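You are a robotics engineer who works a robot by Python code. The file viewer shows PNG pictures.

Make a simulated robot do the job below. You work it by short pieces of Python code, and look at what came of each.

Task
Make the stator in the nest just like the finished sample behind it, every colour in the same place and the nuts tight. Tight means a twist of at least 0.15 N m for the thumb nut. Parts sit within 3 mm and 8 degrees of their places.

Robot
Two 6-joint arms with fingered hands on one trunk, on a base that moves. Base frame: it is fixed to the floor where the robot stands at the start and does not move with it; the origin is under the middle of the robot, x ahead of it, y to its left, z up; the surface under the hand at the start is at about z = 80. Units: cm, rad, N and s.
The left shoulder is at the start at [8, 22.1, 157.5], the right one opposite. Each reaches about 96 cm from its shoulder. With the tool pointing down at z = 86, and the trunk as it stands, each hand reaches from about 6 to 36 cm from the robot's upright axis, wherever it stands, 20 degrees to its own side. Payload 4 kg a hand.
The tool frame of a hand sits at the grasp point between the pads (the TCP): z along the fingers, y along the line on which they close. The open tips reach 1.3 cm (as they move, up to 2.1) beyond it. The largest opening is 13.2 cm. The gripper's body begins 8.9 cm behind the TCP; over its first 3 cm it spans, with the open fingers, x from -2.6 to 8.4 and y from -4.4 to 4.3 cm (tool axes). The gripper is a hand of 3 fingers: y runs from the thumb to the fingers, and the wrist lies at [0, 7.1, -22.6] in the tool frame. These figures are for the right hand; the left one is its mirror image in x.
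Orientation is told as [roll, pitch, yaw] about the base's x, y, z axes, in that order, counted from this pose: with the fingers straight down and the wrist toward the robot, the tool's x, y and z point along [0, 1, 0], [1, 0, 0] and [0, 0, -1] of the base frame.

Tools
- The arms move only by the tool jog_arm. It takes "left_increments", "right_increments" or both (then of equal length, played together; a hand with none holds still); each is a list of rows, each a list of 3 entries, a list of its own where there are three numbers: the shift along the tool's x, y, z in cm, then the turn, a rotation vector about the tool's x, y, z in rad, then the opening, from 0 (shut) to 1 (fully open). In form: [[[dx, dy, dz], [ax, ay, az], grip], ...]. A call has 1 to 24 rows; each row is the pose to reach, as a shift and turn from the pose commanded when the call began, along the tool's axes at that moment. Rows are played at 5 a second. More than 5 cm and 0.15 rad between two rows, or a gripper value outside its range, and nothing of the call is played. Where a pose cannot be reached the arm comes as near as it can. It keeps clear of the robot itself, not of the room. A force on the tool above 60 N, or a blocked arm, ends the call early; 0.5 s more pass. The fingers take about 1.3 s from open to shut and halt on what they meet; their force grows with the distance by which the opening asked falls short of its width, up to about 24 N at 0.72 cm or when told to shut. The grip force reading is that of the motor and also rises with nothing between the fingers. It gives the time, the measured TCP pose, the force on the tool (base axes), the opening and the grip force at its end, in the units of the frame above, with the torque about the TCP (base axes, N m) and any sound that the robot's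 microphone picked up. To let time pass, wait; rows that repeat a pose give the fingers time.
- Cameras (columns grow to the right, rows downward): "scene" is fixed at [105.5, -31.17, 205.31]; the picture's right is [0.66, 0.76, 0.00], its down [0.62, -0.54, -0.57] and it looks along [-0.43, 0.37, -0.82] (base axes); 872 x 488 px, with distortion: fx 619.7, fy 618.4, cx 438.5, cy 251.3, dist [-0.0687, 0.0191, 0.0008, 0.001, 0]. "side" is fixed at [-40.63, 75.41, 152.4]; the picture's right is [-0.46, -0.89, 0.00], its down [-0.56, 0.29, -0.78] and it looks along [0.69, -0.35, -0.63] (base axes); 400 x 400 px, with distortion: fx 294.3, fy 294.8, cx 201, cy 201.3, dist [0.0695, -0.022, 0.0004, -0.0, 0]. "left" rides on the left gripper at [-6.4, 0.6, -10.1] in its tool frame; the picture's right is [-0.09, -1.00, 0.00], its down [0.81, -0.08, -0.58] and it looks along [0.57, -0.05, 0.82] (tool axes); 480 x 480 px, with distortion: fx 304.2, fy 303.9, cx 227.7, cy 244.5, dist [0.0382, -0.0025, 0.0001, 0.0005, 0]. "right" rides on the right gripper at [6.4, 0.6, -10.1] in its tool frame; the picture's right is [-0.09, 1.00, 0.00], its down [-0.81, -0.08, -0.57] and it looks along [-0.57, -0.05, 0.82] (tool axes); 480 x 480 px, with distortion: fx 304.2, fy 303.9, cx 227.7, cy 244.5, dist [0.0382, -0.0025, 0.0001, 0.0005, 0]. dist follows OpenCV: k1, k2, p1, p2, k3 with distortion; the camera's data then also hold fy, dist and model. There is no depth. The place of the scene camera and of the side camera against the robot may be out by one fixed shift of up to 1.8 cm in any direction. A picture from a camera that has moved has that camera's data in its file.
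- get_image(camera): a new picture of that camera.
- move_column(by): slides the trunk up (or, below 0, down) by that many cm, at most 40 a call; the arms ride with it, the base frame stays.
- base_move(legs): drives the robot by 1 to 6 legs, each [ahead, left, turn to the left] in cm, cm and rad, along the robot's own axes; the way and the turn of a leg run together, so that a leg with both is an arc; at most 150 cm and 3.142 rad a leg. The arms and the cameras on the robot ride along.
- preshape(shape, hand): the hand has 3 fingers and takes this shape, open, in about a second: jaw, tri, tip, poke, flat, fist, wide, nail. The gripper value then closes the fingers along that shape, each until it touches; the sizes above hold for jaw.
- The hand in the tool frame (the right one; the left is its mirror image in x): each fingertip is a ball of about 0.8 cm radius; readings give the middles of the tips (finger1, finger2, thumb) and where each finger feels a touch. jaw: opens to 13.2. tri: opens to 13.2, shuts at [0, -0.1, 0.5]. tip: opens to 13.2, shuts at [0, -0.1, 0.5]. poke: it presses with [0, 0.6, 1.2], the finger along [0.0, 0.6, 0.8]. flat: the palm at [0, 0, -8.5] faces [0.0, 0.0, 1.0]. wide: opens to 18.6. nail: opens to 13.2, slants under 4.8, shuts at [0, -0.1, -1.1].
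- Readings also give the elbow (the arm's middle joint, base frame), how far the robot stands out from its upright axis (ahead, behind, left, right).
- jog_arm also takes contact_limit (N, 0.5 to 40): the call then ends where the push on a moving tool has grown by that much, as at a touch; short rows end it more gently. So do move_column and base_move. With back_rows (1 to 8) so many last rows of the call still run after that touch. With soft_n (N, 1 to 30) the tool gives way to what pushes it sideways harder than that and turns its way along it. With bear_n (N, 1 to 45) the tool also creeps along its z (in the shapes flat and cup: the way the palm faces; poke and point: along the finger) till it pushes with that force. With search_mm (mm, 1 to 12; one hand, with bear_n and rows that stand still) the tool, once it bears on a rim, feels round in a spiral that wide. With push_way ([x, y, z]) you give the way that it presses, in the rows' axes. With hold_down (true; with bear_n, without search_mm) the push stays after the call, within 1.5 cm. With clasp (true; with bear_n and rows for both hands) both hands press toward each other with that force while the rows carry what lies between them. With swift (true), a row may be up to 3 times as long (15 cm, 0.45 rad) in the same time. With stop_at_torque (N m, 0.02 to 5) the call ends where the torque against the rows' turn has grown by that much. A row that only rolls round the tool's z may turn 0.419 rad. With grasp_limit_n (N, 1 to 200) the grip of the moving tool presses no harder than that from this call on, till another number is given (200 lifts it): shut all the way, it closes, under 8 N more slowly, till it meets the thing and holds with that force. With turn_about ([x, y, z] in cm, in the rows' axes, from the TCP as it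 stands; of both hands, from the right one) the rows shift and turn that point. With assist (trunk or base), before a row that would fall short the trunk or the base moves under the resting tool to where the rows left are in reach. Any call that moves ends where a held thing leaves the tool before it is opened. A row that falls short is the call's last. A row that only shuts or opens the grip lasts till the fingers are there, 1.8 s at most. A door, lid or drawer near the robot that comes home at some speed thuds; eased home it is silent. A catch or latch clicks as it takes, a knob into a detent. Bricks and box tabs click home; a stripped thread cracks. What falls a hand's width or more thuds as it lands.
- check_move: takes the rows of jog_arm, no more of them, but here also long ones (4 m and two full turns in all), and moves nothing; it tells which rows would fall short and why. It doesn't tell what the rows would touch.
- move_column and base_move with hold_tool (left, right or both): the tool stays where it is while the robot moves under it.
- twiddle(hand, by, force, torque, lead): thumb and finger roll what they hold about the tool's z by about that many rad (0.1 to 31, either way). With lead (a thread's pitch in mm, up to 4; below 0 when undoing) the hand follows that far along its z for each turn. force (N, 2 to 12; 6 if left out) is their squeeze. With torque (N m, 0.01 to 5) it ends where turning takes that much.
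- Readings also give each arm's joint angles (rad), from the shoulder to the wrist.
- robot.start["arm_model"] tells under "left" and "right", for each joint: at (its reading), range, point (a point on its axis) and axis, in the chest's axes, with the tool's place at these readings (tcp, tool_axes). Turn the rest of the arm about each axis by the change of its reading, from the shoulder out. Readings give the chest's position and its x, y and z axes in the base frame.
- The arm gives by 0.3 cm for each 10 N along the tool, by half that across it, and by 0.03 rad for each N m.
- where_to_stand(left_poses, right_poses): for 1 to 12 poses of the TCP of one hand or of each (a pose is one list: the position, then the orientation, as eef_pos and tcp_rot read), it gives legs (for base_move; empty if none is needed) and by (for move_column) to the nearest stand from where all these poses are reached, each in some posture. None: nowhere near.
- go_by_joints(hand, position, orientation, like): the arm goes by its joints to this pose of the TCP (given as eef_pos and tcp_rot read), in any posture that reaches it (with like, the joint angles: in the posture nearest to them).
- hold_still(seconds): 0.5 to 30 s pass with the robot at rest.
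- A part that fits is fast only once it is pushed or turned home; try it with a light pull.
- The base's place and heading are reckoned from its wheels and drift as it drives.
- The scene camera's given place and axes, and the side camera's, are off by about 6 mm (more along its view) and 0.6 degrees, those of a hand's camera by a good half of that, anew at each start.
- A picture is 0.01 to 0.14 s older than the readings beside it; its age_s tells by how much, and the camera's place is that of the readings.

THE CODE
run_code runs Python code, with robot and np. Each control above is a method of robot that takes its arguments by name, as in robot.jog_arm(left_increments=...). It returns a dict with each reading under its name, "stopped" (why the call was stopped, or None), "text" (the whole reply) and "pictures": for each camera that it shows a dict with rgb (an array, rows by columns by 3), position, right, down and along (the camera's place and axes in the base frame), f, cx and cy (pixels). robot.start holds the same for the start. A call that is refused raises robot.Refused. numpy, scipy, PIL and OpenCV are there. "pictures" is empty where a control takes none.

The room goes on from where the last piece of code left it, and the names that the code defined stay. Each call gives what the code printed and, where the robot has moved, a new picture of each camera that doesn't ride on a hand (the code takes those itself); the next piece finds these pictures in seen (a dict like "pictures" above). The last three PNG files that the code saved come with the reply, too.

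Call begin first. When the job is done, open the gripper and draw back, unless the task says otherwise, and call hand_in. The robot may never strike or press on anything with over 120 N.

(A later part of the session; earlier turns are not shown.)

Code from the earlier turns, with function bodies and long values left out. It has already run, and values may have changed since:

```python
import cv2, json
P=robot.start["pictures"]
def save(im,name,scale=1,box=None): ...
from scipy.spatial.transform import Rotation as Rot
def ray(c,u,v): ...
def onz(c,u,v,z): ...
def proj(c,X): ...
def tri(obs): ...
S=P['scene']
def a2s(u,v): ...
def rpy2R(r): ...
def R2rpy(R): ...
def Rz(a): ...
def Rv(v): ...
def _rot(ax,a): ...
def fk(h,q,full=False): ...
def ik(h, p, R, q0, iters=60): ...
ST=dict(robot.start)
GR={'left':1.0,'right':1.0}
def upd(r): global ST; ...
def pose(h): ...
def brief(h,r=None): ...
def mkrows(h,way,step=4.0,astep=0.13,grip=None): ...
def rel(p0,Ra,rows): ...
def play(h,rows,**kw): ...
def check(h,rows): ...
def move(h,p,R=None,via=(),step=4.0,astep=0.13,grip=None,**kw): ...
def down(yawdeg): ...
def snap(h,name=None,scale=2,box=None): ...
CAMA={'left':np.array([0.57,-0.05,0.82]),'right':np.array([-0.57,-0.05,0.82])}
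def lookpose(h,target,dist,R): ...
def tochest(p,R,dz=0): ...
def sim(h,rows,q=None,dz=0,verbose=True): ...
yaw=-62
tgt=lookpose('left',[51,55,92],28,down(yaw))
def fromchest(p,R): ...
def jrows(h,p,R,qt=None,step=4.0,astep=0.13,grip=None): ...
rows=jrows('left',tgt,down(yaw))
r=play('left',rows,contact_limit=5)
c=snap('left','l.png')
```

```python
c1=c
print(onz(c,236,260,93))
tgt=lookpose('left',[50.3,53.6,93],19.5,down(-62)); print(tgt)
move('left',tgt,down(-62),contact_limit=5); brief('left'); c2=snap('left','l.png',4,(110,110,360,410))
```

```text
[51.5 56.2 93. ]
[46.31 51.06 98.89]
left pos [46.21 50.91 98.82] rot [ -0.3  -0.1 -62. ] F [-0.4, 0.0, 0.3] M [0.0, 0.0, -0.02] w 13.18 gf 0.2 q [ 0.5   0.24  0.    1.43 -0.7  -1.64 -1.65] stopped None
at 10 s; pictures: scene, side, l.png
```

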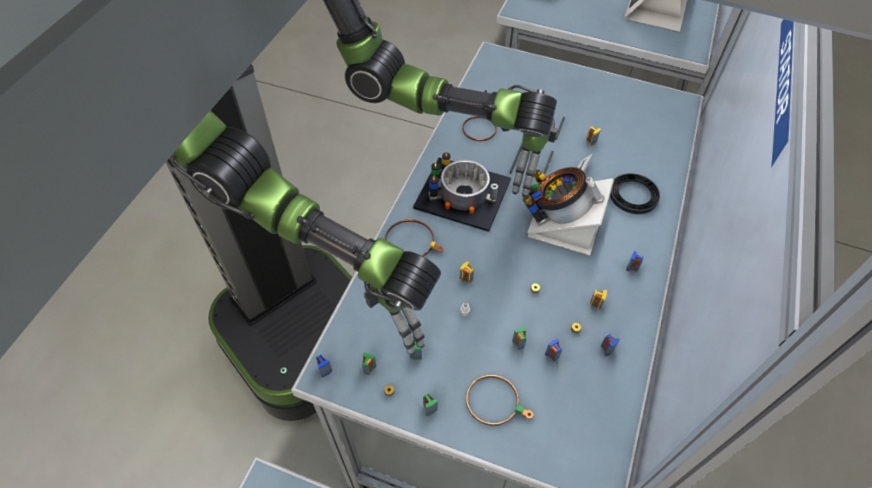

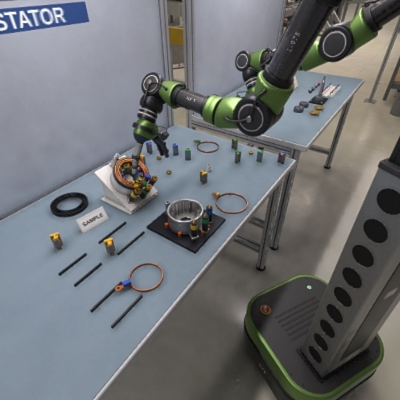

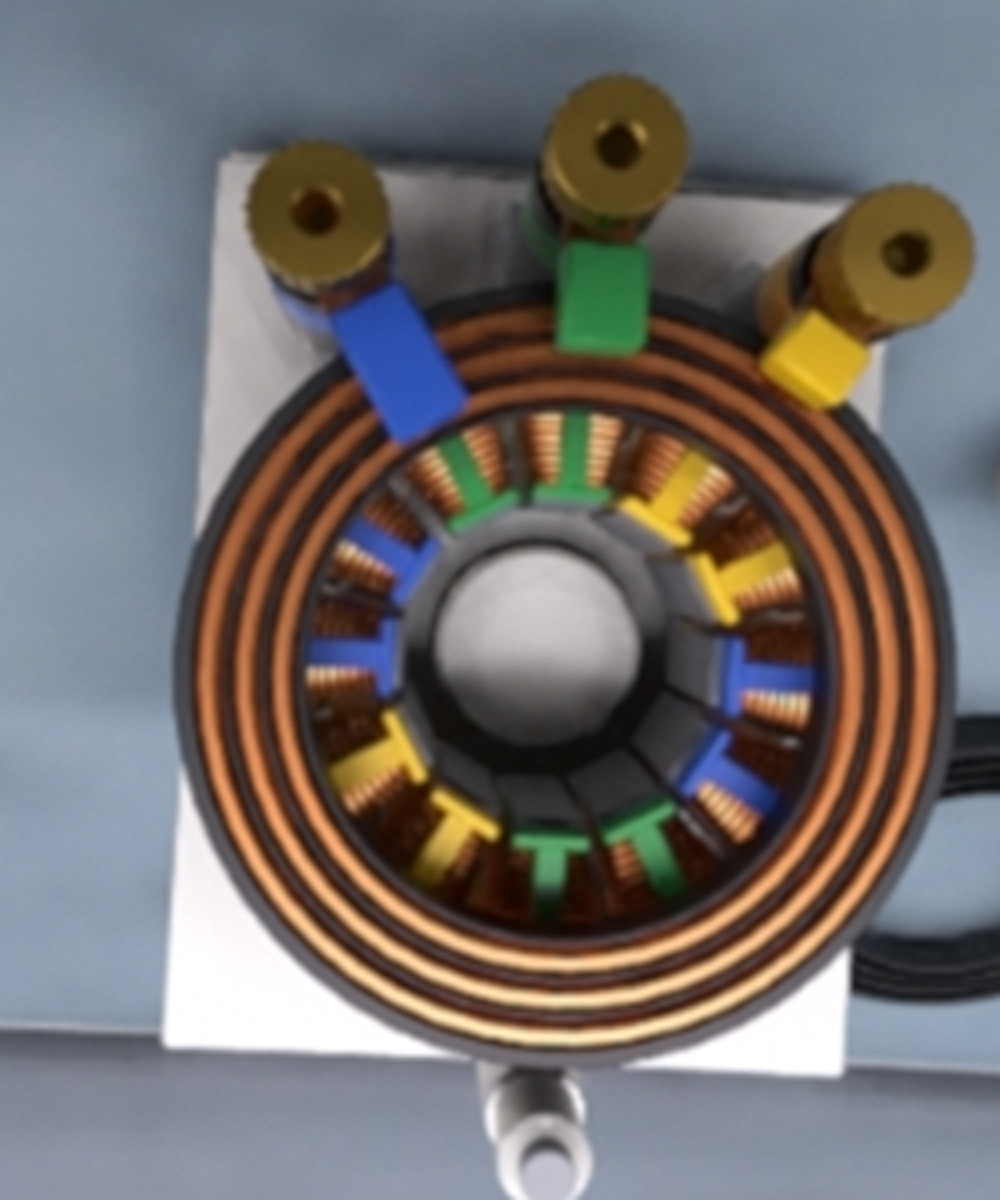

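```python
def jmove(h,p,R,qt=None,minz=None,**kw):
    rows=jrows(h,p,R,qt)
    zmin=min(r_[0][2] for r_ in rows)
    if minz is not None and zmin<minz: print('path too low',zmin); return None
    r=play(h,rows,**kw)
    pe,Re=pose(h); e=np.linalg.norm(pe-p); ea=np.linalg.norm(Rot.from_matrix(Re.T@R).as_rotvec())
    if (e>0.4 or ea>0.03): print('SHORT',round(e,2),round(ea,3),[l for l in r['text'].split('\n') if 'reach' in l or 'stop' in l])
    return r
move('left',[46.3,51,104],down(-62))
R=Rv(np.array([-0.47,0.88,0])*0.35)@down(-80)
tgt=lookpose('left',[56,57.5,95],22,R); print(tgt)
jmove('left',tgt,R,minz=101); brief('left'); c3=snap('left','a.png',2)
tgt=lookpose('left',[29.8,43.4,86],27,down(-75)); print(tgt)
jmove('left',tgt+[0,0,5],down(-75),minz=99)
move('left',tgt,down(-75)); brief('left'); c4=snap('left','b.png',2)
```

```text
[ 52.76  57.39 104.51]
left pos [ 52.73  57.57 104.42] rot [-19.3  -6.1 -79. ] F [-0.2, 0.7, 0.5] M [0.0, 0.03, -0.01] w 13.18 gf 0.1 q [ 0.55  0.72  0.    0.82 -0.66 -1.58 -2.06] stopped None
[21.31 40.35 98.04]
path too low 96.52050369739769
SHORT 2.56 0.026 t_joint angles: [-0.401, 0.721, 0.0, 0.649, 0.281, -2.012, 0.438]
right_elbow: [33.15, -11.25, 131.78]
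left joints allow a turn about the tool's z of: [0.0, -0.873]
trunk travel left (down, up): [-82.7, 1.3]
robot x, y, heading: [0.34, -0.05, -0.002]
stands out: [70.3, 29.0, 49.9, 31.3]
chest position: [0.37, 0.17, 157.53]
chest axes: [[1.0, 0.0, -0.0023], [0.0, 1.0, -0.001], [0.0023, 0.001, 1.0]]
left pos [23.66 41.24 98.55] rot [ -1.4  -0.5 -75.3] F [0.3, 0.4, -0.1] M [-0.03, 0.03, -0.01] w 13.18 gf 0.0 q [ 0.62 -0.45  0.    2.1  -0.65 -1.43 -1.93] stopped None
at 15 s; pictures: scene, side, a.png, b.png
```

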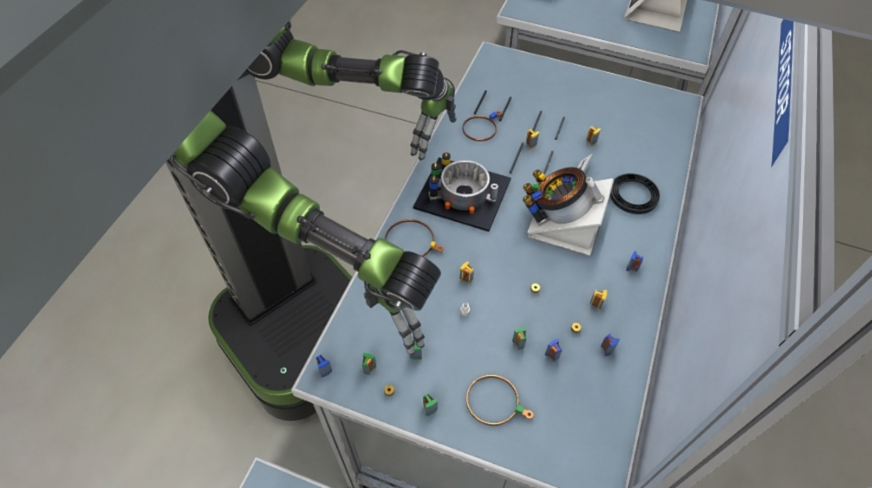

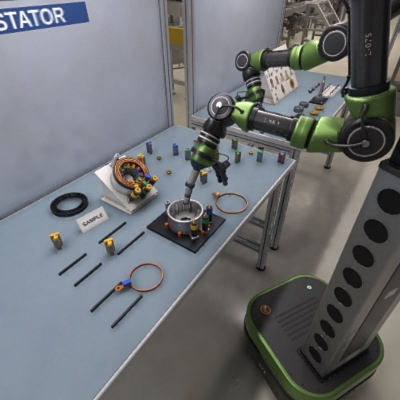

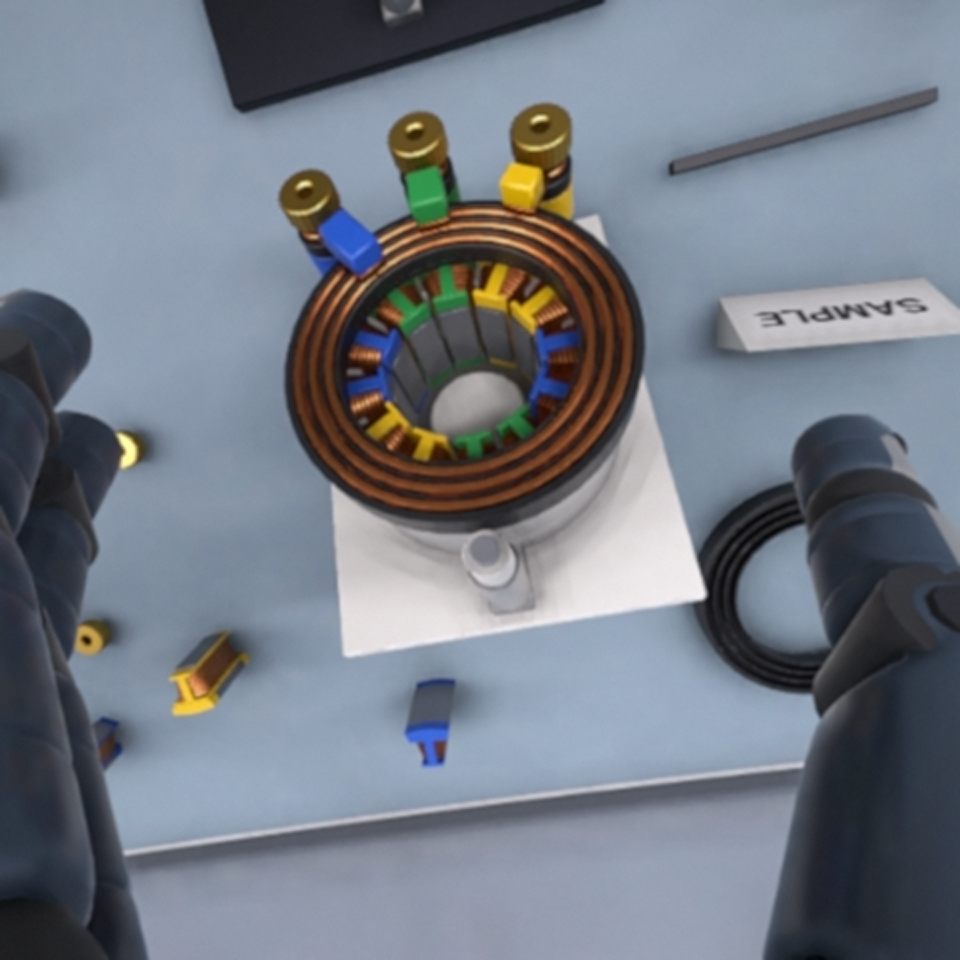

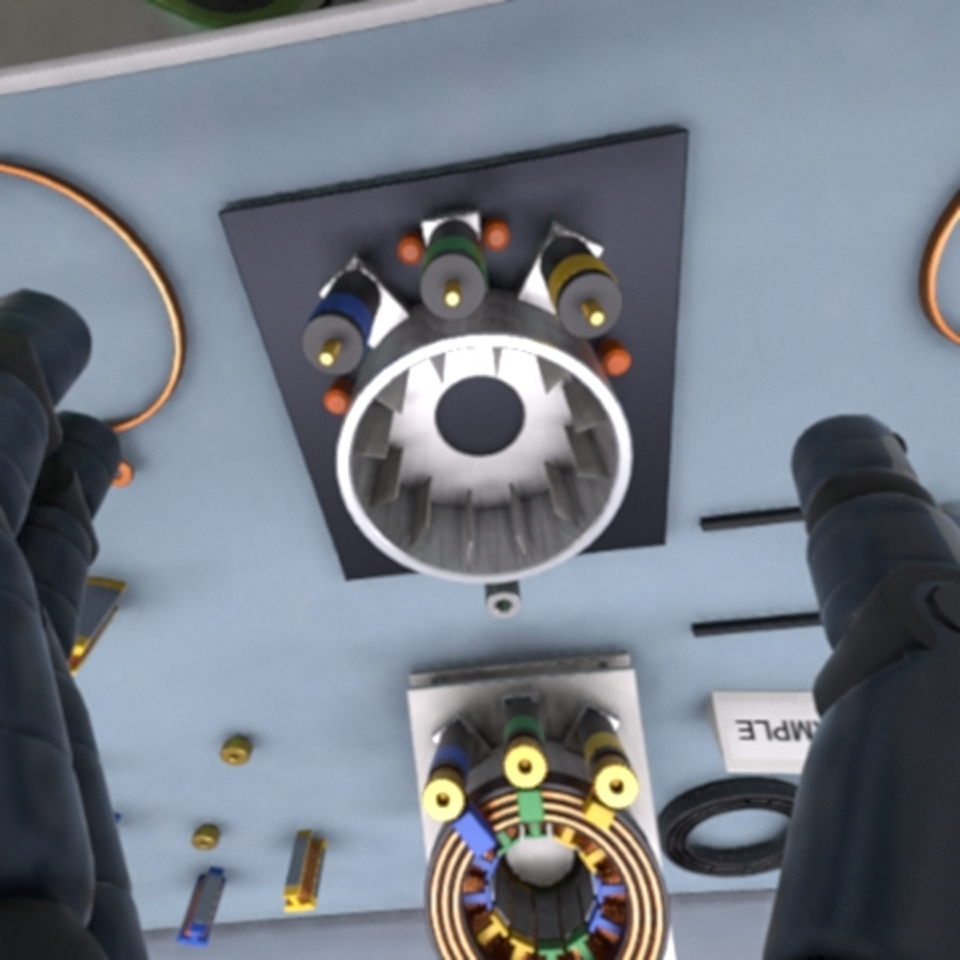

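```python
class Guard(Exception): pass
def jmove(h,p,R,qt=None,minz=None,**kw):
    rows=jrows(h,p,R,qt)
    zmin=min(r_[0][2] for r_ in rows)
    if minz is not None and zmin<minz: raise Guard('path too low %.1f'%zmin)
    r=play(h,rows,**kw)
    pe,Re=pose(h); e=np.linalg.norm(pe-p); ea=np.linalg.norm(Rot.from_matrix(Re.T@R).as_rotvec())
    if (e>0.5 or ea>0.03): raise Guard('SHORT %.2f %.3f %s %s'%(e,ea,r['stopped'],[l for l in r['text'].split('\n') if 'reach' in l]))
    return r
def move(h,p,R=None,via=(),step=4.0,astep=0.13,grip=None,strict=True,**kw):
    rows=mkrows(h,list(via)+[(p,R)],step,astep,grip)
    r=play(h,rows,**kw)
    pe,Re=pose(h); e=np.linalg.norm(pe-rows[-1][0]); ea=np.linalg.norm(Rot.from_matrix(Re.T@rows[-1][1]).as_rotvec())
    if strict and (e>0.5 or ea>0.03): raise Guard('SHORT %.2f %.3f %s %s'%(e,ea,r['stopped'],[l for l in r['text'].split('\n') if 'reach' in l]))
    return r
print(check('left',mkrows('left',[([21.3,40.3,98],down(-75))]))['text'])
move('left',[34,42,106],down(-90)); brief('left')
rows=jrows('right',[42,-22,106],down(-100))
print([np.round(r_[0]) for r_ in rows])
print(check('right',rows)['text'])
```

```text
left hand would fall short: row 1 (row 1: the arm would meet the robot's body; short by 2.4 cm and 0.017 rad; no clear posture reaches the last pose from here; it does with the base 0.0 cm ahead and 10.0 to the left; it does with the tool turned by [-0.227, 0.122, 0.0] rad about the base axes; with assist the robot looks for a place from which the rows are in reach)
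left fingertips at the last pose, as now bent (base frame): [[22.0, 33.1, 97.3], [24.4, 33.7, 97.4], [19.3, 47.8, 97.5]]
left pos [ 33.87  42.   106.04] rot [  0.1   0.2 -90. ] F [-0.9, -0.4, 0.6] M [0.02, -0.04, 0.02] w 13.18 gf 0.1 q [ 0.46 -0.23  0.    2.16 -0.62 -1.57 -2.15] stopped None
[array([57., -1., 98.]), array([58., -3., 98.]), array([58., -5., 98.]), array([57., -7., 98.]), array([ 57., -10.,  98.]), array([ 56., -12.,  98.]), array([ 55., -14.,  99.]), array([ 54., -15.,  99.]), array([ 52., -17., 100.]), array([ 50., -19., 101.]), array([ 48., -20., 102.]), array([ 46., -21., 103.]), array([ 44., -22., 105.]), array([ 42., -22., 106.])]
every row is in reach
right fingertips at the last pose, as now bent (base frame): [[41.9, -29.6, 105.5], [39.5, -29.2, 105.5], [43.2, -14.7, 105.6]]
at 17 s; pictures: scene, side
```

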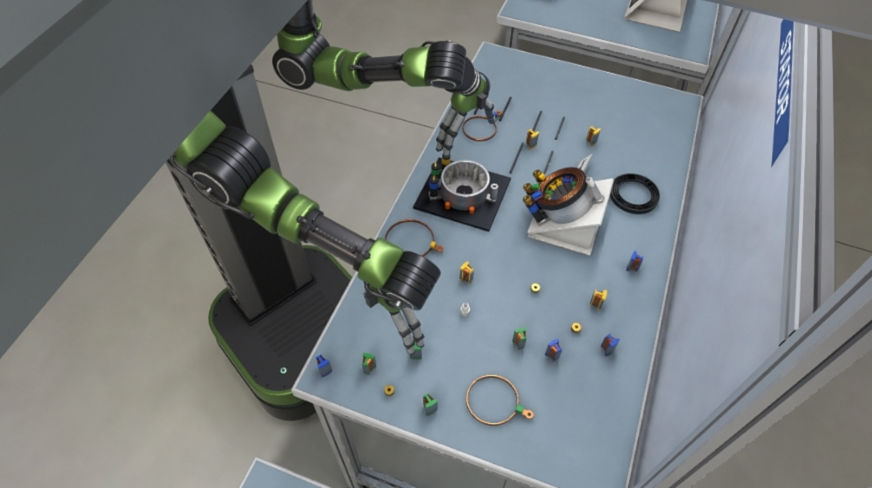

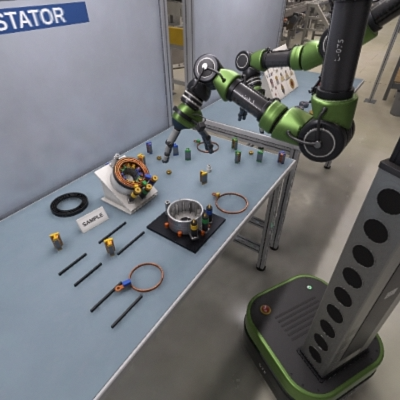

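```python
play('right',rows); brief('right')
TH=np.radians(28.1); U=np.array([np.cos(TH),np.sin(TH),0]); V=np.array([-np.sin(TH),np.cos(TH),0]); Z=np.array([0,0,1.])
def uv(u,v,z): return U*u+V*v+Z*z
def touv(p): return np.array([np.dot(p,U),np.dot(p,V),p[2]])
def base_to(u,v,th=None,**kw):
    x,y,a=ST['robot x, y, heading']; t=uv(u,v,0); th=TH if th is None else th
    d=Rz(-a)@(t-[x,y,0]); legs=[]
    if np.linalg.norm(d)>0.3: legs.append([float(d[0]),float(d[1]),0.0])
    if abs(th-a)>0.01: legs.append([0.0,0.0,float(th-a)])
    if not legs: return
    r=upd(robot.base_move(legs=legs,**kw)); x,y,a=ST['robot x, y, heading']
    print('base uv',touv([x,y,0])[:2],'hd',round(np.degrees(a),1),r['stopped']); return r
r=base_to(3,12); print(r['text'])
```

```text
right pos [ 41.93 -22.05 105.93] rot [   0.3    0.2 -100. ] F [-0.3, -1.0, 0.5] M [0.03, 0.02, 0.01] w 13.2 gf 0.0 q [ 0.21 -0.1   0.    2.04  0.74 -1.87  1.78] stopped None
base uv [ 2.85 12.62] hd 27.7 None
t: 23.7
left_eef_pos: [7.1, 64.81, 106.13]
left_tcp_rot: [0.002, 0.006, -1.086]
left_wrist_force: [-0.7, -0.1, 0.9]
left_moment: [-0.01, 0.0, 0.01]
left_grip_width: 13.18
left_grip_force: 0.2
left_shape: jaw
left_fingertips: [[-1.17, 7.33, 0.52], [1.24, 7.39, 0.54], [-0.09, -7.51, 0.35]]
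left_joint angles: [0.457, -0.227, 0.0, 2.161, -0.616, -1.571, -2.143]
left_elbow: [-9.45, 31.55, 120.25]
right_eef_pos: [43.85, 11.89, 105.99]
right_tcp_rot: [-0.001, 0.004, -1.26]
right_wrist_force: [0.0, -0.2, 0.4]
right_moment: [0.0, -0.01, 0.0]
right_grip_width: 13.2
right_grip_force: 0.0
right_shape: jaw
right_fingertips: [[1.15, 7.39, 0.46], [-1.27, 7.49, 0.57], [0.04, -7.45, 0.4]]
right_joint angles: [0.216, -0.101, 0.0, 2.04, 0.742, -1.876, 1.785]
right_elbow: [13.91, -3.7, 119.69]
trunk travel left (down, up): [-82.7, 1.3]
robot x, y, heading: [-3.43, 12.47, 0.483]
stands out: [50.7, 29.0, 50.5, 35.1]
chest position: [-3.27, 12.16, 157.47]
chest axes: [[0.8848, 0.466, -0.0012], [-0.466, 0.8848, 0.0007], [0.0014, -0.0001, 1.0]]
at 24 s; pictures: scene, side
```

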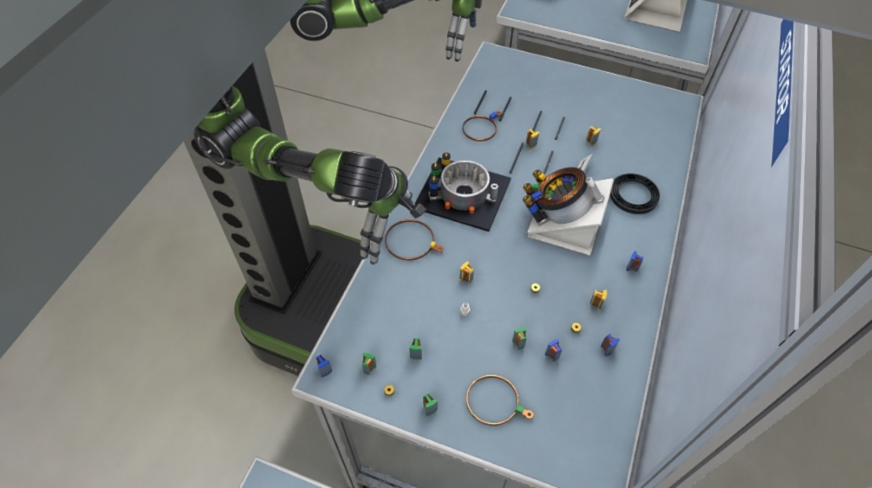

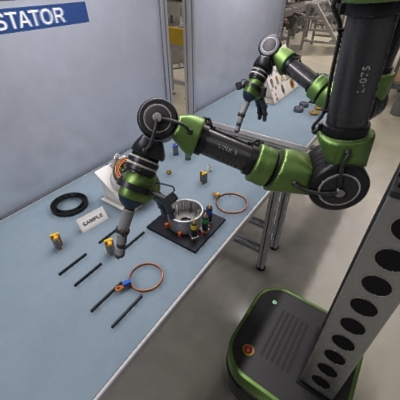

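```python
def grip(h,g,n=1,**kw):
    r=upd(robot.jog_arm(**{h+'_increments':[[[0,0,0],[0,0,0],float(g)]]*n},**kw)); GR[h]=g; return r
def shape(h,s):
    r=upd(robot.preshape(shape=s,hand=h)); GR[h]=1.0; return r
S0=snap('scene')
ims=[]
for s in ('tip','nail','tri'):
    shape('right',s); row=[]
    for g in (1.0,0.5,0.3,0.2,0.1,0.0):
        grip('right',g); print(s,g,ST['right_grip_width'],ST['right_grip_force'],ST['right_fingertips'])
        if g in (0.3,0.1): row.append(snap('right')['rgb'])
    ims.append(np.vstack(row))
save(np.hstack(ims),'a.png')
shape('right','tip')
```

```text
tip 1.0 13.2 0.0 [[1.15, 7.39, 0.46], [-1.27, 7.49, 0.57], [0.04, -7.45, 0.4]]
tip 0.5 5.87 0.2 [[1.21, 3.85, 0.48], [-1.22, 3.89, 0.45], [-0.03, -3.65, 0.38]]
tip 0.3 3.87 0.1 [[1.13, 2.63, 0.48], [-1.28, 2.73, 0.53], [0.02, -2.78, 0.32]]
tip 0.2 2.71 0.1 [[1.22, 2.08, 0.5], [-1.16, 2.09, 0.45], [0.01, -2.28, 0.5]]
tip 0.1 1.37 0.1 [[1.22, 1.43, 0.5], [-1.11, 1.46, 0.43], [0.0, -1.4, 0.3]]
tip 0.0 0.0 24.3 [[1.26, 0.12, 0.46], [-1.22, 0.1, 0.42], [0.08, -0.16, 0.04]]
nail 1.0 13.08 0.0 [[1.17, 7.38, 0.63], [-1.2, 7.42, 0.57], [0.0, -7.45, 0.38]]
nail 0.5 6.67 0.1 [[1.2, 3.2, 0.24], [-1.14, 3.21, 0.31], [0.1, -3.16, -0.01]]
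nail 0.3 4.0 0.0 [[1.22, 2.83, -1.08], [-1.18, 2.73, -1.11], [0.03, -2.94, -1.29]]
nail 0.2 2.71 0.0 [[1.27, 2.17, -1.11], [-1.15, 2.14, -1.15], [-0.09, -2.3, -1.14]]
nail 0.1 1.24 0.0 [[1.21, 1.41, -1.03], [-1.26, 1.34, -1.08], [-0.02, -1.53, -1.17]]
nail 0.0 0.0 24.2 [[1.24, 0.27, -1.3], [-1.19, 0.19, -1.22], [-0.04, -0.19, -1.52]]
tri 1.0 13.11 0.1 [[1.23, 7.4, 0.57], [-1.16, 7.42, 0.51], [0.04, -7.57, 0.39]]
tri 0.5 6.49 0.0 [[1.15, 4.13, 0.52], [-1.21, 4.11, 0.46], [0.04, -4.05, 0.43]]
tri 0.3 3.89 0.0 [[1.2, 2.7, 0.57], [-1.15, 2.71, 0.52], [-0.01, -2.8, 0.37]]
tri 0.2 2.64 0.0 [[1.23, 2.03, 0.46], [-1.2, 1.98, 0.42], [0.05, -2.24, 0.46]]
tri 0.1 1.39 0.1 [[1.17, 1.37, 0.4], [-1.21, 1.31, 0.52], [0.02, -1.3, 0.32]]
tri 0.0 0.0 23.9 [[1.19, 0.19, 0.3], [-1.25, 0.2, 0.26], [0.04, -0.06, 0.19]]
at 48 s; pictures: scene, side, a.png
```

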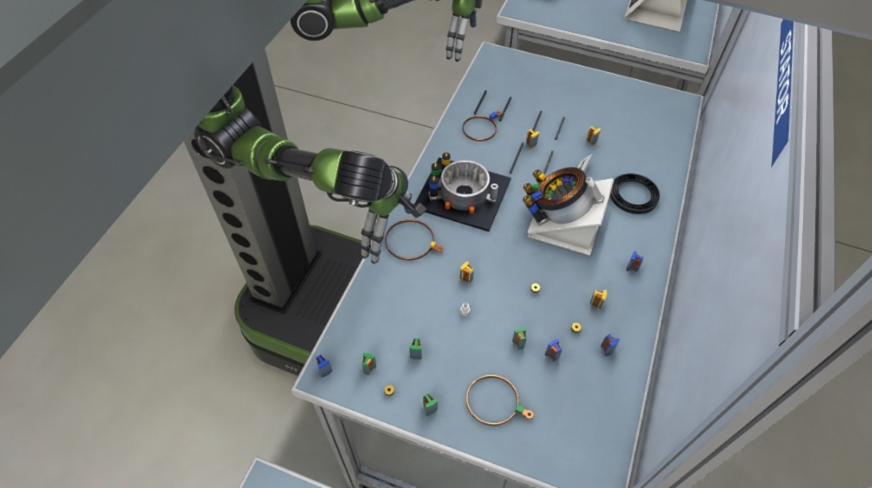

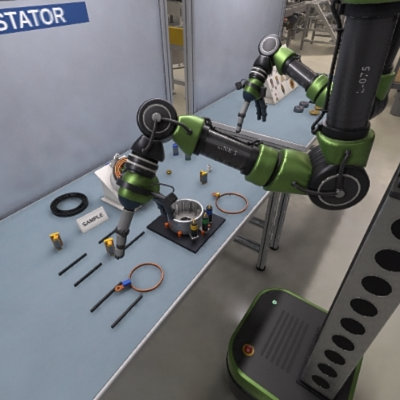

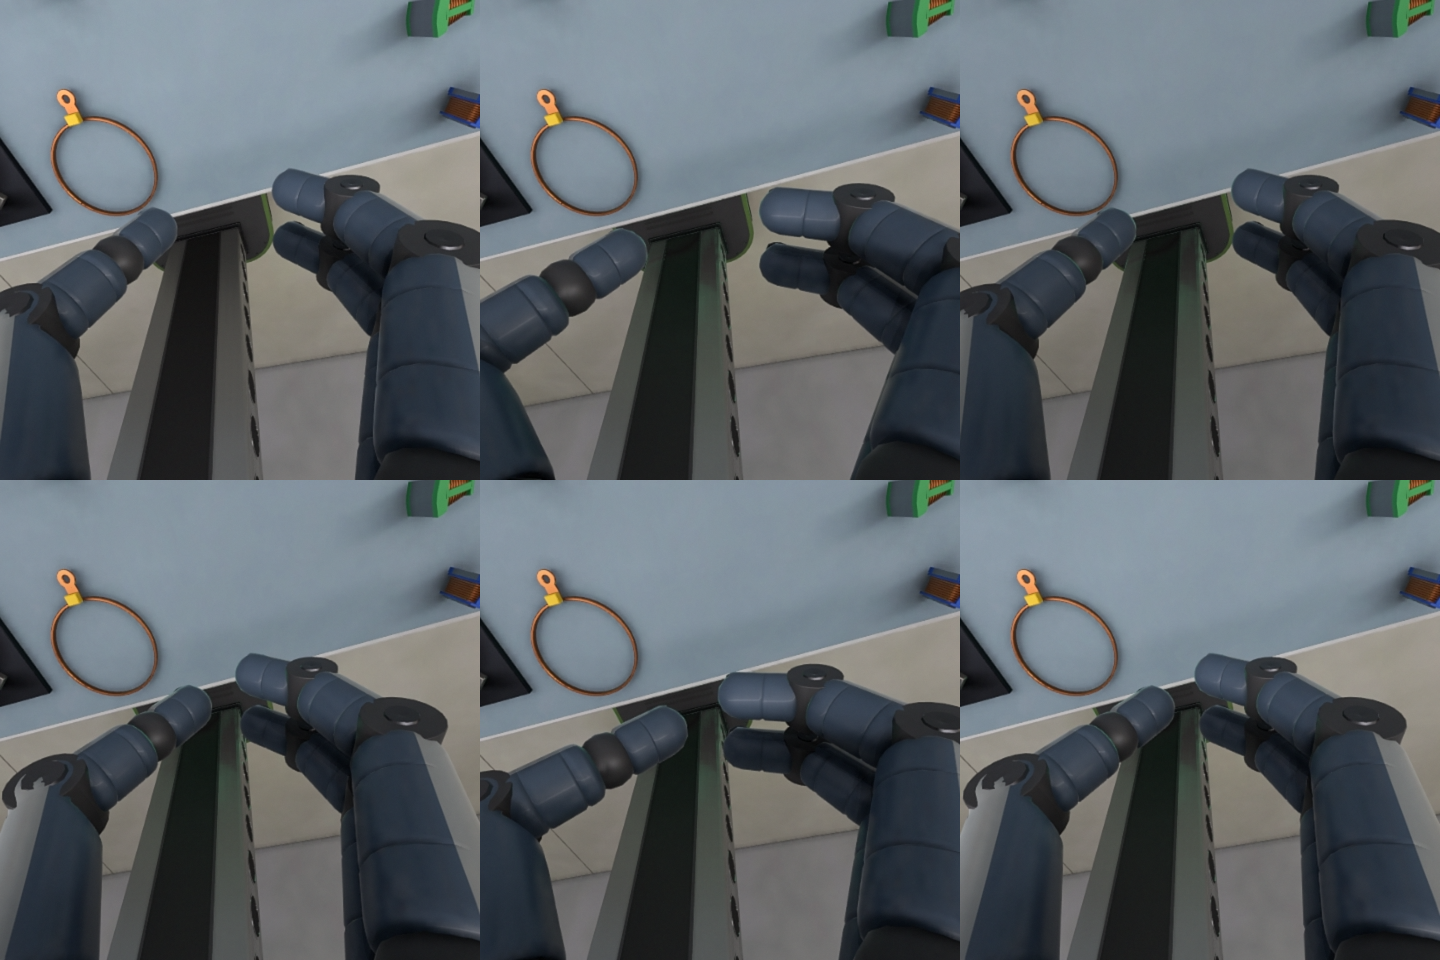

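```python
def tiltcam(h,yaw,t):
    # t degrees: turn about tool y so the camera looks more steeply (t=35: straight down)
    s=1 if h=='right' else -1
    return down(yaw)@Rv([0,s*np.radians(t),0])
print((tiltcam('right',0,35)@CAMA['right']))
NEST=np.array([29.8,43.4,86.])
views=[(-60,0,27),(-60,35,22),(-90,15,24),(-25,15,24),(5,15,24)]
q=None
for yaw,t,d in views:
    R=tiltcam('right',yaw,t); p=lookpose('right',NEST,d,R)
    print(yaw,t,p,end=' '); sim('right',mkrows('right',[(p,R)])[-1:]*5)
```

```text
[-0.05  0.   -1.  ]
-60 0 [37.96 47.25 98.04] maxerr 0.01 at 0/5 qend [-0.54  0.42  0.    1.14  0.64 -1.25  1.96] q6 min -1.25
-60 35 [30.46 43.2  96.03] maxerr 0.00 at 0/5 qend [-0.83 -0.06  0.    1.58  0.23 -0.65  2.02] q6 min -0.65
-90 15 [34.35 42.8  97.14] maxerr 0.00 at 0/5 qend [-0.73  0.11  0.    1.52  0.05 -0.89  2.68] q6 min -0.89
-25 15 [32.27 47.27 97.14] maxerr 0.01 at 0/5 qend [-0.61  0.29  0.    1.29  0.72 -1.4   1.37] q6 min -1.40
5 15 [30.   47.99 97.14] maxerr 0.00 at 0/5 qend [-0.62  0.41  0.    1.1   0.72 -1.7   0.94] q6 min -1.70
at 48 s; pictures: none, as the robot has not moved
```

```python
cal=[]
move('right',[36,36,102],down(-60))
for yaw,t,d in views:
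    R=tiltcam('right',yaw,t); p=lookpose('right',NEST,d,R)
    move('right',p,R); upd(robot.hold_still(seconds=0.5)); cal.append(snap('right')); brief('right')
save(cal[1]['rgb'],'a.png',3,(60,60,420,420))
save(np.vstack([np.hstack([cal[0]['rgb'],cal[2]['rgb']]),np.hstack([cal[3]['rgb'],cal[4]['rgb']])]),'b.png',1.5)
```

```text
right pos [37.64 47.14 97.93] rot [ -0.1  -0.1 -60.2] F [0.6, -0.2, -0.2] M [0.02, -0.01, 0.02] w 13.16 gf 0.1 q [-0.54  0.39  0.    1.18  0.63 -1.26  1.97] stopped None
right pos [30.51 43.19 95.98] rot [ 35.1   0.3 -59.9] F [0.5, 0.3, 0.4] M [0.0, 0.02, 0.01] w 13.16 gf 0.1 q [-0.83 -0.07  0.    1.59  0.24 -0.65  2.01] stopped None
right pos [34.4  42.65 97.16] rot [ 15.2  -0.2 -90.3] F [0.3, 0.3, 0.2] M [0.04, -0.01, -0.01] w 13.16 gf 0.1 q [-0.74  0.1   0.    1.54  0.04 -0.9   2.69] stopped None
right pos [32.32 47.35 97.21] rot [ 14.8  -0.1 -24.6] F [-0.2, 0.2, 0.4] M [0.01, 0.02, -0.01] w 13.16 gf 0.1 q [-0.61  0.28  0.    1.31  0.72 -1.41  1.37] stopped None
right pos [29.94 48.07 97.07] rot [15.   0.2  4.8] F [0.1, 0.4, 1.5] M [0.0, 0.01, 0.0] w 13.16 gf 0.0 q [-0.62  0.4   0.    1.12  0.72 -1.7   0.95] stopped None
at 61 s; pictures: scene, side, a.png, b.png
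```

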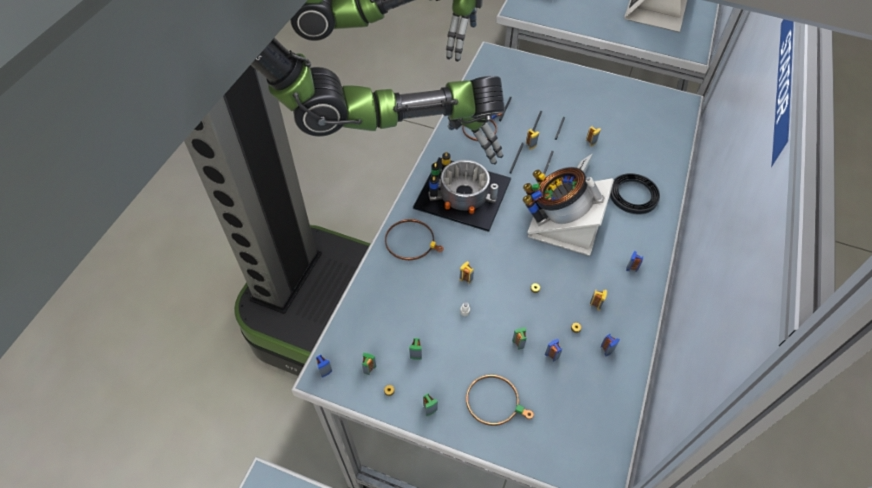

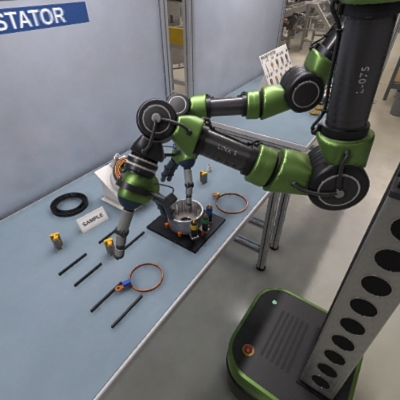

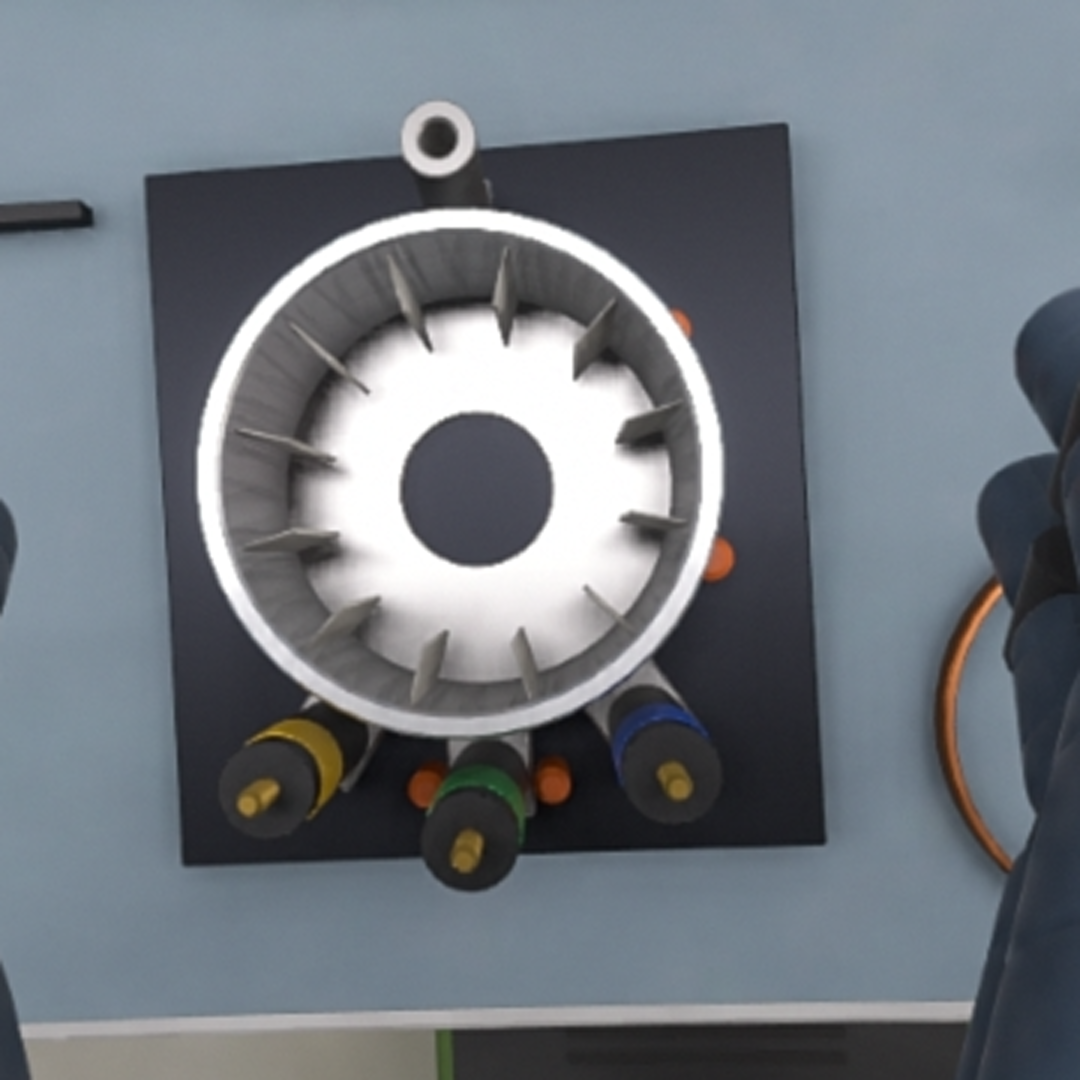

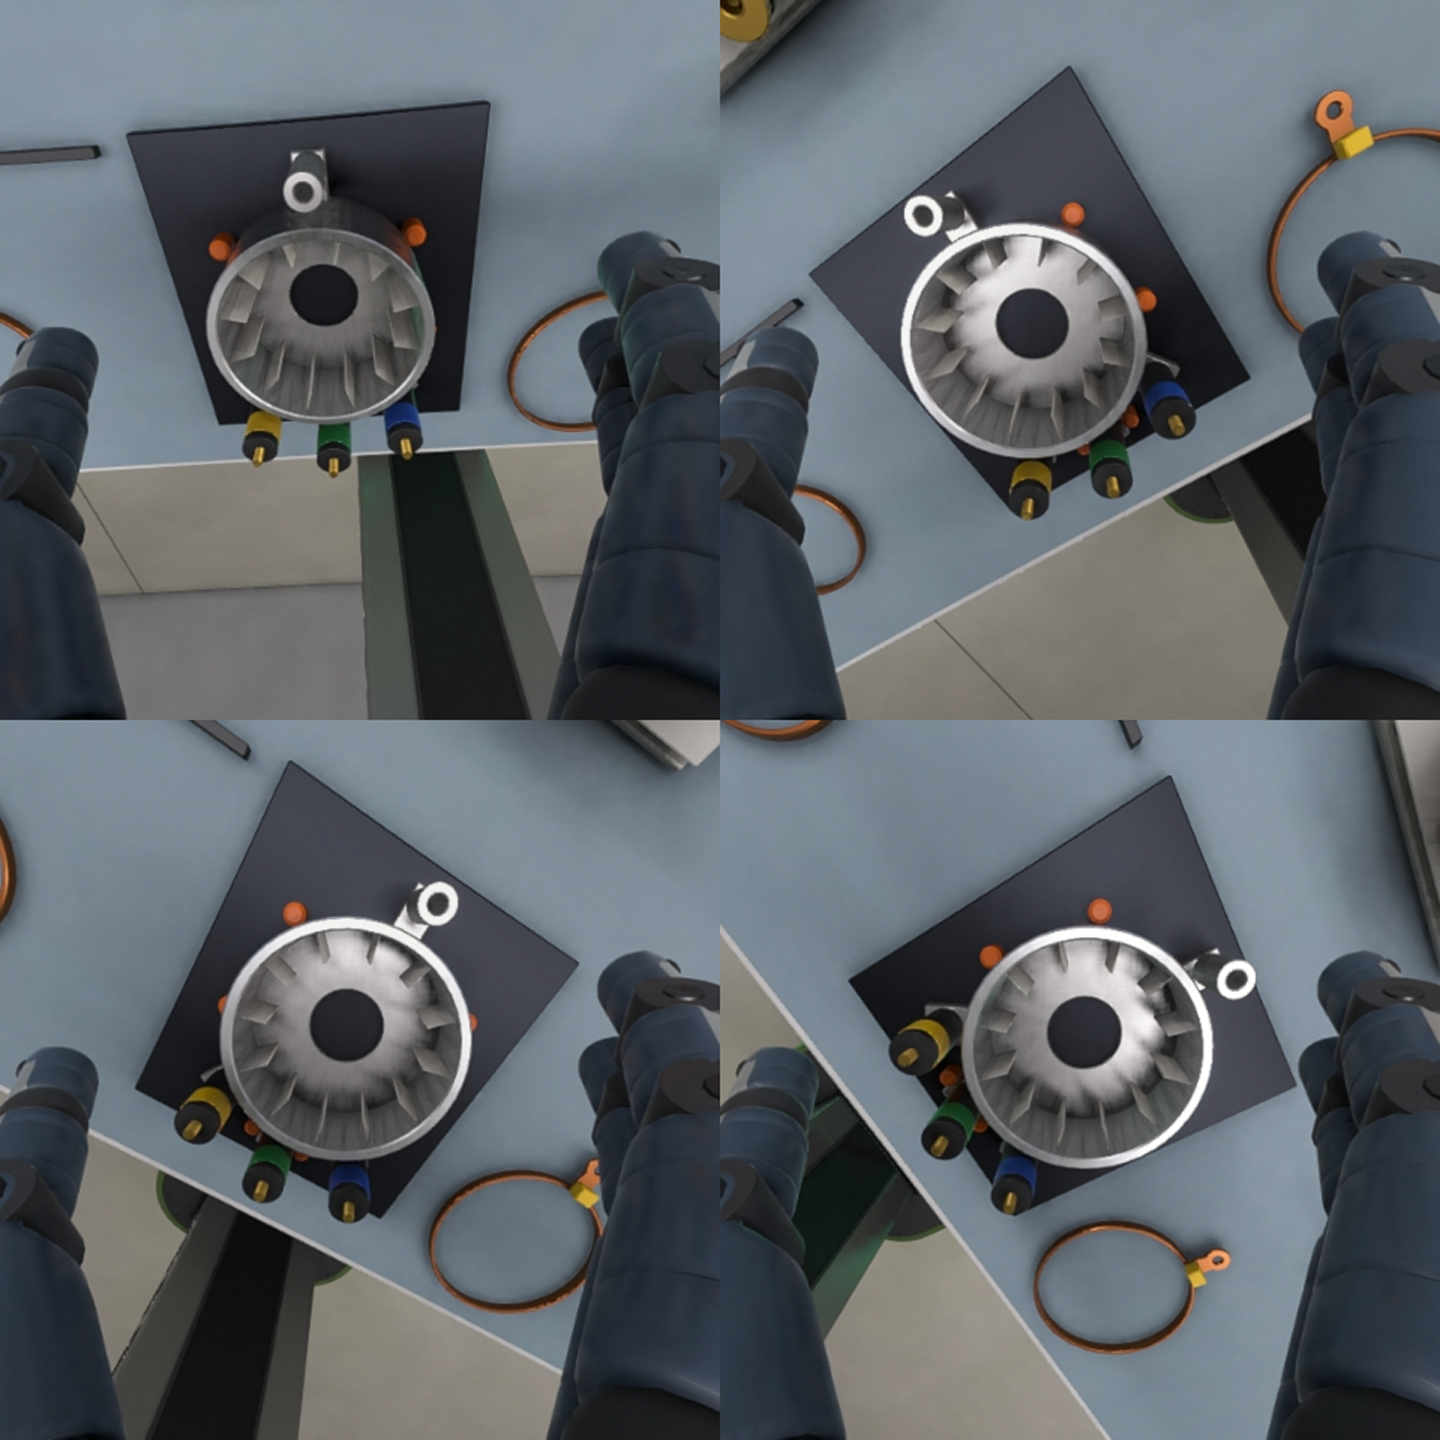

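```python
from scipy.optimize import least_squares
def m2(u,v,ox,oy,s=1.5): return ((u-ox+.5)/s-.5,(v-oy+.5)/s-.5)
obs={0:dict(FL=(128,134),FR=(490,102),NR=(459,409),NL=(219,424),T=(302.5,191),H=(324,295),Y=(257,463),G=(333,473),B=(407,455)),
2:dict(FL=(809,274),FR=(1070,67),NR=(1250,377),T=(923,215),H=(1032,323),Y=(1027,513),G=(1114,492),B=(1181,430)),
3:dict(FL=(290,761),FR=(578,964),NL=(136,1086),NR=(380,1218),T=(438,903),H=(346,1025),Y=(189,1134),G=(260,1196),B=(348,1216)),
4:dict(FL=(1171,776),FR=(1296,1084),NL=(850,981),T=(1236,979),H=(1084,1032),Y=(904,1059),G=(940,1144),B=(1009,1204))}
off={0:(0,0),2:(720,0),3:(0,720),4:(720,720)}
O={i:{k:m2(*v,*off[i]) for k,v in d.items()} for i,d in obs.items()}
O[1]={k:m2(*v,-180,-180,3) for k,v in dict(FL=(146,177),FR=(788,124),NR=(826,843),NL=(184,865),T=(438,138),H=(477,489),Y=(250,803),G=(465,858),B=(679,787)).items()}
names=list(O[1])
X0={}
for n in names:
    X,res=tri([(cal[i],*O[i][n]) for i in O if n in O[i]]); X0[n]=X; print(n,X,np.array(res).ravel())
HE={'left':np.zeros(6),'right':np.zeros(6)}
def cc(c,he=None):
    # camera with mount correction (in camera axes: shift cm, rotvec)
    if c['cam'] not in HE: return c
    he=HE[c['cam']] if he is None else he
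    Rc=Rot.from_matrix(np.array([c['right'],c['down'],c['along']]).T).as_matrix()
    d=dict(c); d['position']=np.array(c['position'])+Rc@he[:3]; R2=Rc@Rv(he[3:6])
    d['right'],d['down'],d['along']=R2.T; d['cam']=c['cam']+'*'; return d
def f(x):
    he=x[:6]; X=x[6:].reshape(-1,3); r=[]
    for i in O:
        c=cc(cal[i],he)
        for n,p_ in O[i].items(): r+=list(proj(c,X[names.index(n)])[0]-p_)
    return np.r_[r,he[:3]/0.3*0.5,he[3:]/0.006*0.5]
s=least_squares(f,np.r_[np.zeros(6),np.array([X0[n] for n in names]).ravel()],loss='soft_l1')
print(np.round(s.x[:3],3),np.degrees(s.x[3:6]),np.sqrt(np.mean(s.fun[:-6]**2)))
for n,X in zip(names,s.x[6:].reshape(-1,3)): print(n,X,touv(X))
```

```text
FL [35.13 58.58 80.93] [-0.2  0.1  1.1  0.7  0.8 -0.7  1.5 -0.7 -0.5  0.9]
FR [44.34 41.93 80.79] [-0.1 -0.2  0.8  0.9  1.3 -0.8  1.4  0.6 -1.7  1.9]
NR [26.04 31.77 80.64] [ 0.5 -0.2  0.4  0.9  1.1 -0.3 -1.6  0.3]
NL [16.89 48.55 80.9 ] [ 0.4 -0.   0.   1.3  0.8 -1.5 -0.3  0.2]
T [37.86 49.27 86.57] [ 0.6 -0.1  1.   1.4  1.  -0.5  2.3 -0.7 -1.1  1.7]
H [30.95 45.46 81.08] [ 0.2 -0.3  0.6  1.2  0.9 -0.1  1.5 -0.5 -0.9  1. ]
Y [22.67 46.04 88.91] [ 0.3 -0.7  0.2  2.   0.4 -0.1  1.7 -0.6 -0.3  0.8]
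G [23.66 41.46 88.76] [ 0.3 -1.2 -0.4  0.5 -0.1 -0.8 -0.5  2.2 -1.1  0.1]
B [26.95 38.07 88.71] [ 0.2 -1.7 -1.1  0.6  0.6  0.6  0.4  1.6 -1.7  1.4]
[-0.12  0.16 -0.12] [0.08 0.43 0.25] 0.7250656939280227
FL [35.16 58.46 81.03] [58.55 35.01 81.03]
FR [44.35 41.81 81.02] [58.81 15.99 81.02]
NR [25.95 31.58 80.73] [37.77 15.64 80.73]
NL [16.95 48.44 80.99] [37.77 34.75 80.99]
T [37.85 49.17 86.74] [56.55 25.54 86.74]
H [30.96 45.35 81.24] [48.67 25.42 81.24]
Y [22.67 45.98 89.08] [41.66 29.88 89.08]
G [23.67 41.39 88.99] [40.38 25.37 88.99]
B [26.92 37.98 88.86] [41.63 20.83 88.86]
at 61 s; pictures: none, as the robot has not moved
```

```python
from scipy.ndimage import map_coordinates, gaussian_filter
def circ(c,r,n=60,a0=0,a1=2*np.pi):
    a=np.linspace(a0,a1,n,endpoint=False)+ (a1-a0)/n/2
    return np.array(c)+r*np.stack([np.cos(a),np.sin(a),0*a],1), np.stack([-np.sin(a),np.cos(a),0*a],1)
def seg(a,b,n=10,m=0.08):
    a=np.array(a,float);b=np.array(b,float);t=np.linspace(m,1-m,n)[:,None]
    return a+(b-a)*t,np.tile((b-a)/np.linalg.norm(b-a),(n,1))
def cat(L): return np.vstack([l[0] for l in L]),np.vstack([l[1] for l in L])
_IM={}
def smooth(c):
    k=c['id']
    if k not in _IM:
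        if len(_IM)>40: _IM.clear()
        _IM[k]=np.stack([gaussian_filter(c['rgb'][...,i].astype(float),0.6) for i in range(3)])
    return _IM[k]
def edges(c,X,T,w=4,thr=6,chan=None):
    im=smooth(c); p=proj(c,X); t=proj(c,X+T*0.02)-p; t/=np.linalg.norm(t,axis=1)[:,None]+1e-9
    n=np.stack([-t[:,1],t[:,0]],1); s=np.arange(-w-1,w+1.01,0.25)
    prof=0
    for dt in (-1,0,1):
        q=p[:,None,:]+n[:,None,:]*s[None,:,None]+t[:,None,:]*dt
        prof=prof+np.stack([map_coordinates(im[i],[q[...,1],q[...,0]],order=1,mode='nearest') for i in range(3)])/3
    if chan is not None: prof=np.tensordot(np.atleast_2d(chan),prof,1)
    g=np.sqrt(((prof[...,4:]-prof[...,:-4])**2).mean(0)); s2=s[2:-2]
    gw=g*np.exp(-0.5*(s2/(w*0.9))**2)
    loc=np.zeros_like(g,bool); loc[:,1:-1]=(g[:,1:-1]>=g[:,:-2])&(g[:,1:-1]>=g[:,2:])
    j=np.argmax(gw*loc,1); ii=np.arange(len(j)); jj=np.clip(j,2,len(s2)-3)
    a,b,c_=g[ii,jj-2],g[ii,jj],g[ii,jj+2]; den=a-2*b+c_; d=np.where(den<-1e-6,0.5*(a-c_)/np.minimum(den,-1e-6),0)*0.5
    o=s2[jj]+np.clip(d,-.5,.5)
    H,W=im.shape[1:]
    ok=(b>thr)&loc[ii,j]&(p[:,0]>3)&(p[:,0]<W-4)&(p[:,1]>3)&(p[:,1]<H-4)
    return p+n*o[:,None],n,ok
def efit(fun,x0,ws=(6,4,2.5,2),prior=None,thr=6,fs=0.5,chan=None,verbose=True):
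    # fun(x) -> list of (cam,X,T[,mask])
    x=np.array(x0,float)
    for w in ws:
        L=fun(x); E=[]
        for l in L:
            e,n,ok=edges(l[0],l[1],l[2],w,thr,chan)
            if len(l)>3: ok=ok&l[3]
            E.append((e,n,ok))
        def res(x):
            r=[((proj(l[0],l[1][ok])-e[ok])*n[ok]).sum(1) for l,(e,n,ok) in zip(fun(x),E) if ok.any()]
            if prior is not None: r.append(prior(x))
            return np.concatenate(r)
        s=least_squares(res,x,loss='cauchy',f_scale=max(fs,w/5),x_scale='jac',max_nfev=30); x=s.x
    r=s.fun
    if verbose: print('fit n=%d inl=%.2f med=%.2f'%(len(r),np.mean(np.abs(r)<0.7),np.median(np.abs(r))))
    return x
def draw(c,Xs,scale=3,box=None,cols=((255,0,0),(0,255,0),(255,0,255),(0,255,255),(255,255,0)),rad=1):
    im=c['rgb']; box=(0,0,im.shape[1],im.shape[0]) if box is None else [int(b) for b in box]
    M=np.array([[scale,0,-(box[0]-.5)*scale-.5],[0,scale,-(box[1]-.5)*scale-.5]],float)
    im=cv2.warpAffine(im,M,(int((box[2]-box[0])*scale),int((box[3]-box[1])*scale)),flags=cv2.INTER_CUBIC)
    if isinstance(Xs,np.ndarray): Xs=[Xs]
    for k,X in enumerate(Xs):
        for p in proj(c,X):
            q=M@np.r_[p,1]
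            if abs(q).max()<5000: cv2.circle(im,(int(round(q[0]*8)),int(round(q[1]*8))),int(rad*8),cols[k%len(cols)],-1,cv2.LINE_AA,3)
    return im
def around(c,X,half):
    p=proj(c,X)[0]; return (int(p[0]-half),int(p[1]-half),int(p[0]-half)+2*half,int(p[1]-half)+2*half)
# nest frame: origin on housing axis at rim top, x toward the tube
GN=['Ro','Ri','hr','hz','tx','tz','tro','tri','px','pa','pz','pr','plx0','plx1','ply','plz']
G0=dict(Ro=6.0,Ri=5.55,hr=2.2,hz=-5.2,tx=7.9,tz=0.3,tro=0.85,tri=0.45,px=8.3,pa=np.radians(33),pz=1.2,pr=1.1,plx0=-10.9,plx1=10,ply=9.5,plz=-5.5)
def nestmodel(g,parts=False):
    L=[circ([0,0,0],g['Ro'],90),circ([0,0,0],g['Ri'],90),circ([0,0,g['hz']],g['hr'],40),circ([g['tx'],0,g['tz']],g['tro'],20),circ([g['tx'],0,g['tz']],g['tri'],12)]
    for a in (-g['pa'],0,g['pa']): L.append(circ([-g['px']*np.cos(a),g['px']*np.sin(a),g['pz']],g['pr'],20))
    cs=[[g['plx0'],-g['ply'],g['plz']],[g['plx1'],-g['ply'],g['plz']],[g['plx1'],g['ply'],g['plz']],[g['plx0'],g['ply'],g['plz']]]
    for i in range(4): L.append(seg(cs[i],cs[(i+1)%4],16,0.02))
    return L if parts else cat(L)
HE['right']=s.x[:6].copy() if len(s.x)>20 else HE['right']
c=cc(cal[1])
def rimpts(c,pts,z): return np.array([onz(c,*p_,z) for p_ in pts])
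pts=[m2(*v,-180,-180,3) for v in [(197,478),(724,470),(460,208),(465,736)]]
for z in (86,86.5,87): print(z,rimpts(c,pts,z).mean(0),np.linalg.norm(np.diff(rimpts(c,pts[:2],z),axis=0))/2)
X,T=nestmodel(G0); Rn=Rz(np.radians(29)); on=np.array([30.96,45.35,86.5])
save(np.hstack([draw(cc(cal[i]),X@Rn.T+on,2.5,(70,40,370,380)) for i in (0,1)]),'a.png')
```

```text
86 [31.03 45.34 86.  ] 6.463100610844763
86.5 [31.02 45.27 86.5 ] 6.318158074757968
87 [31.   45.21 87.  ] 6.1732155386711725
at 61 s; pictures: a.png
```

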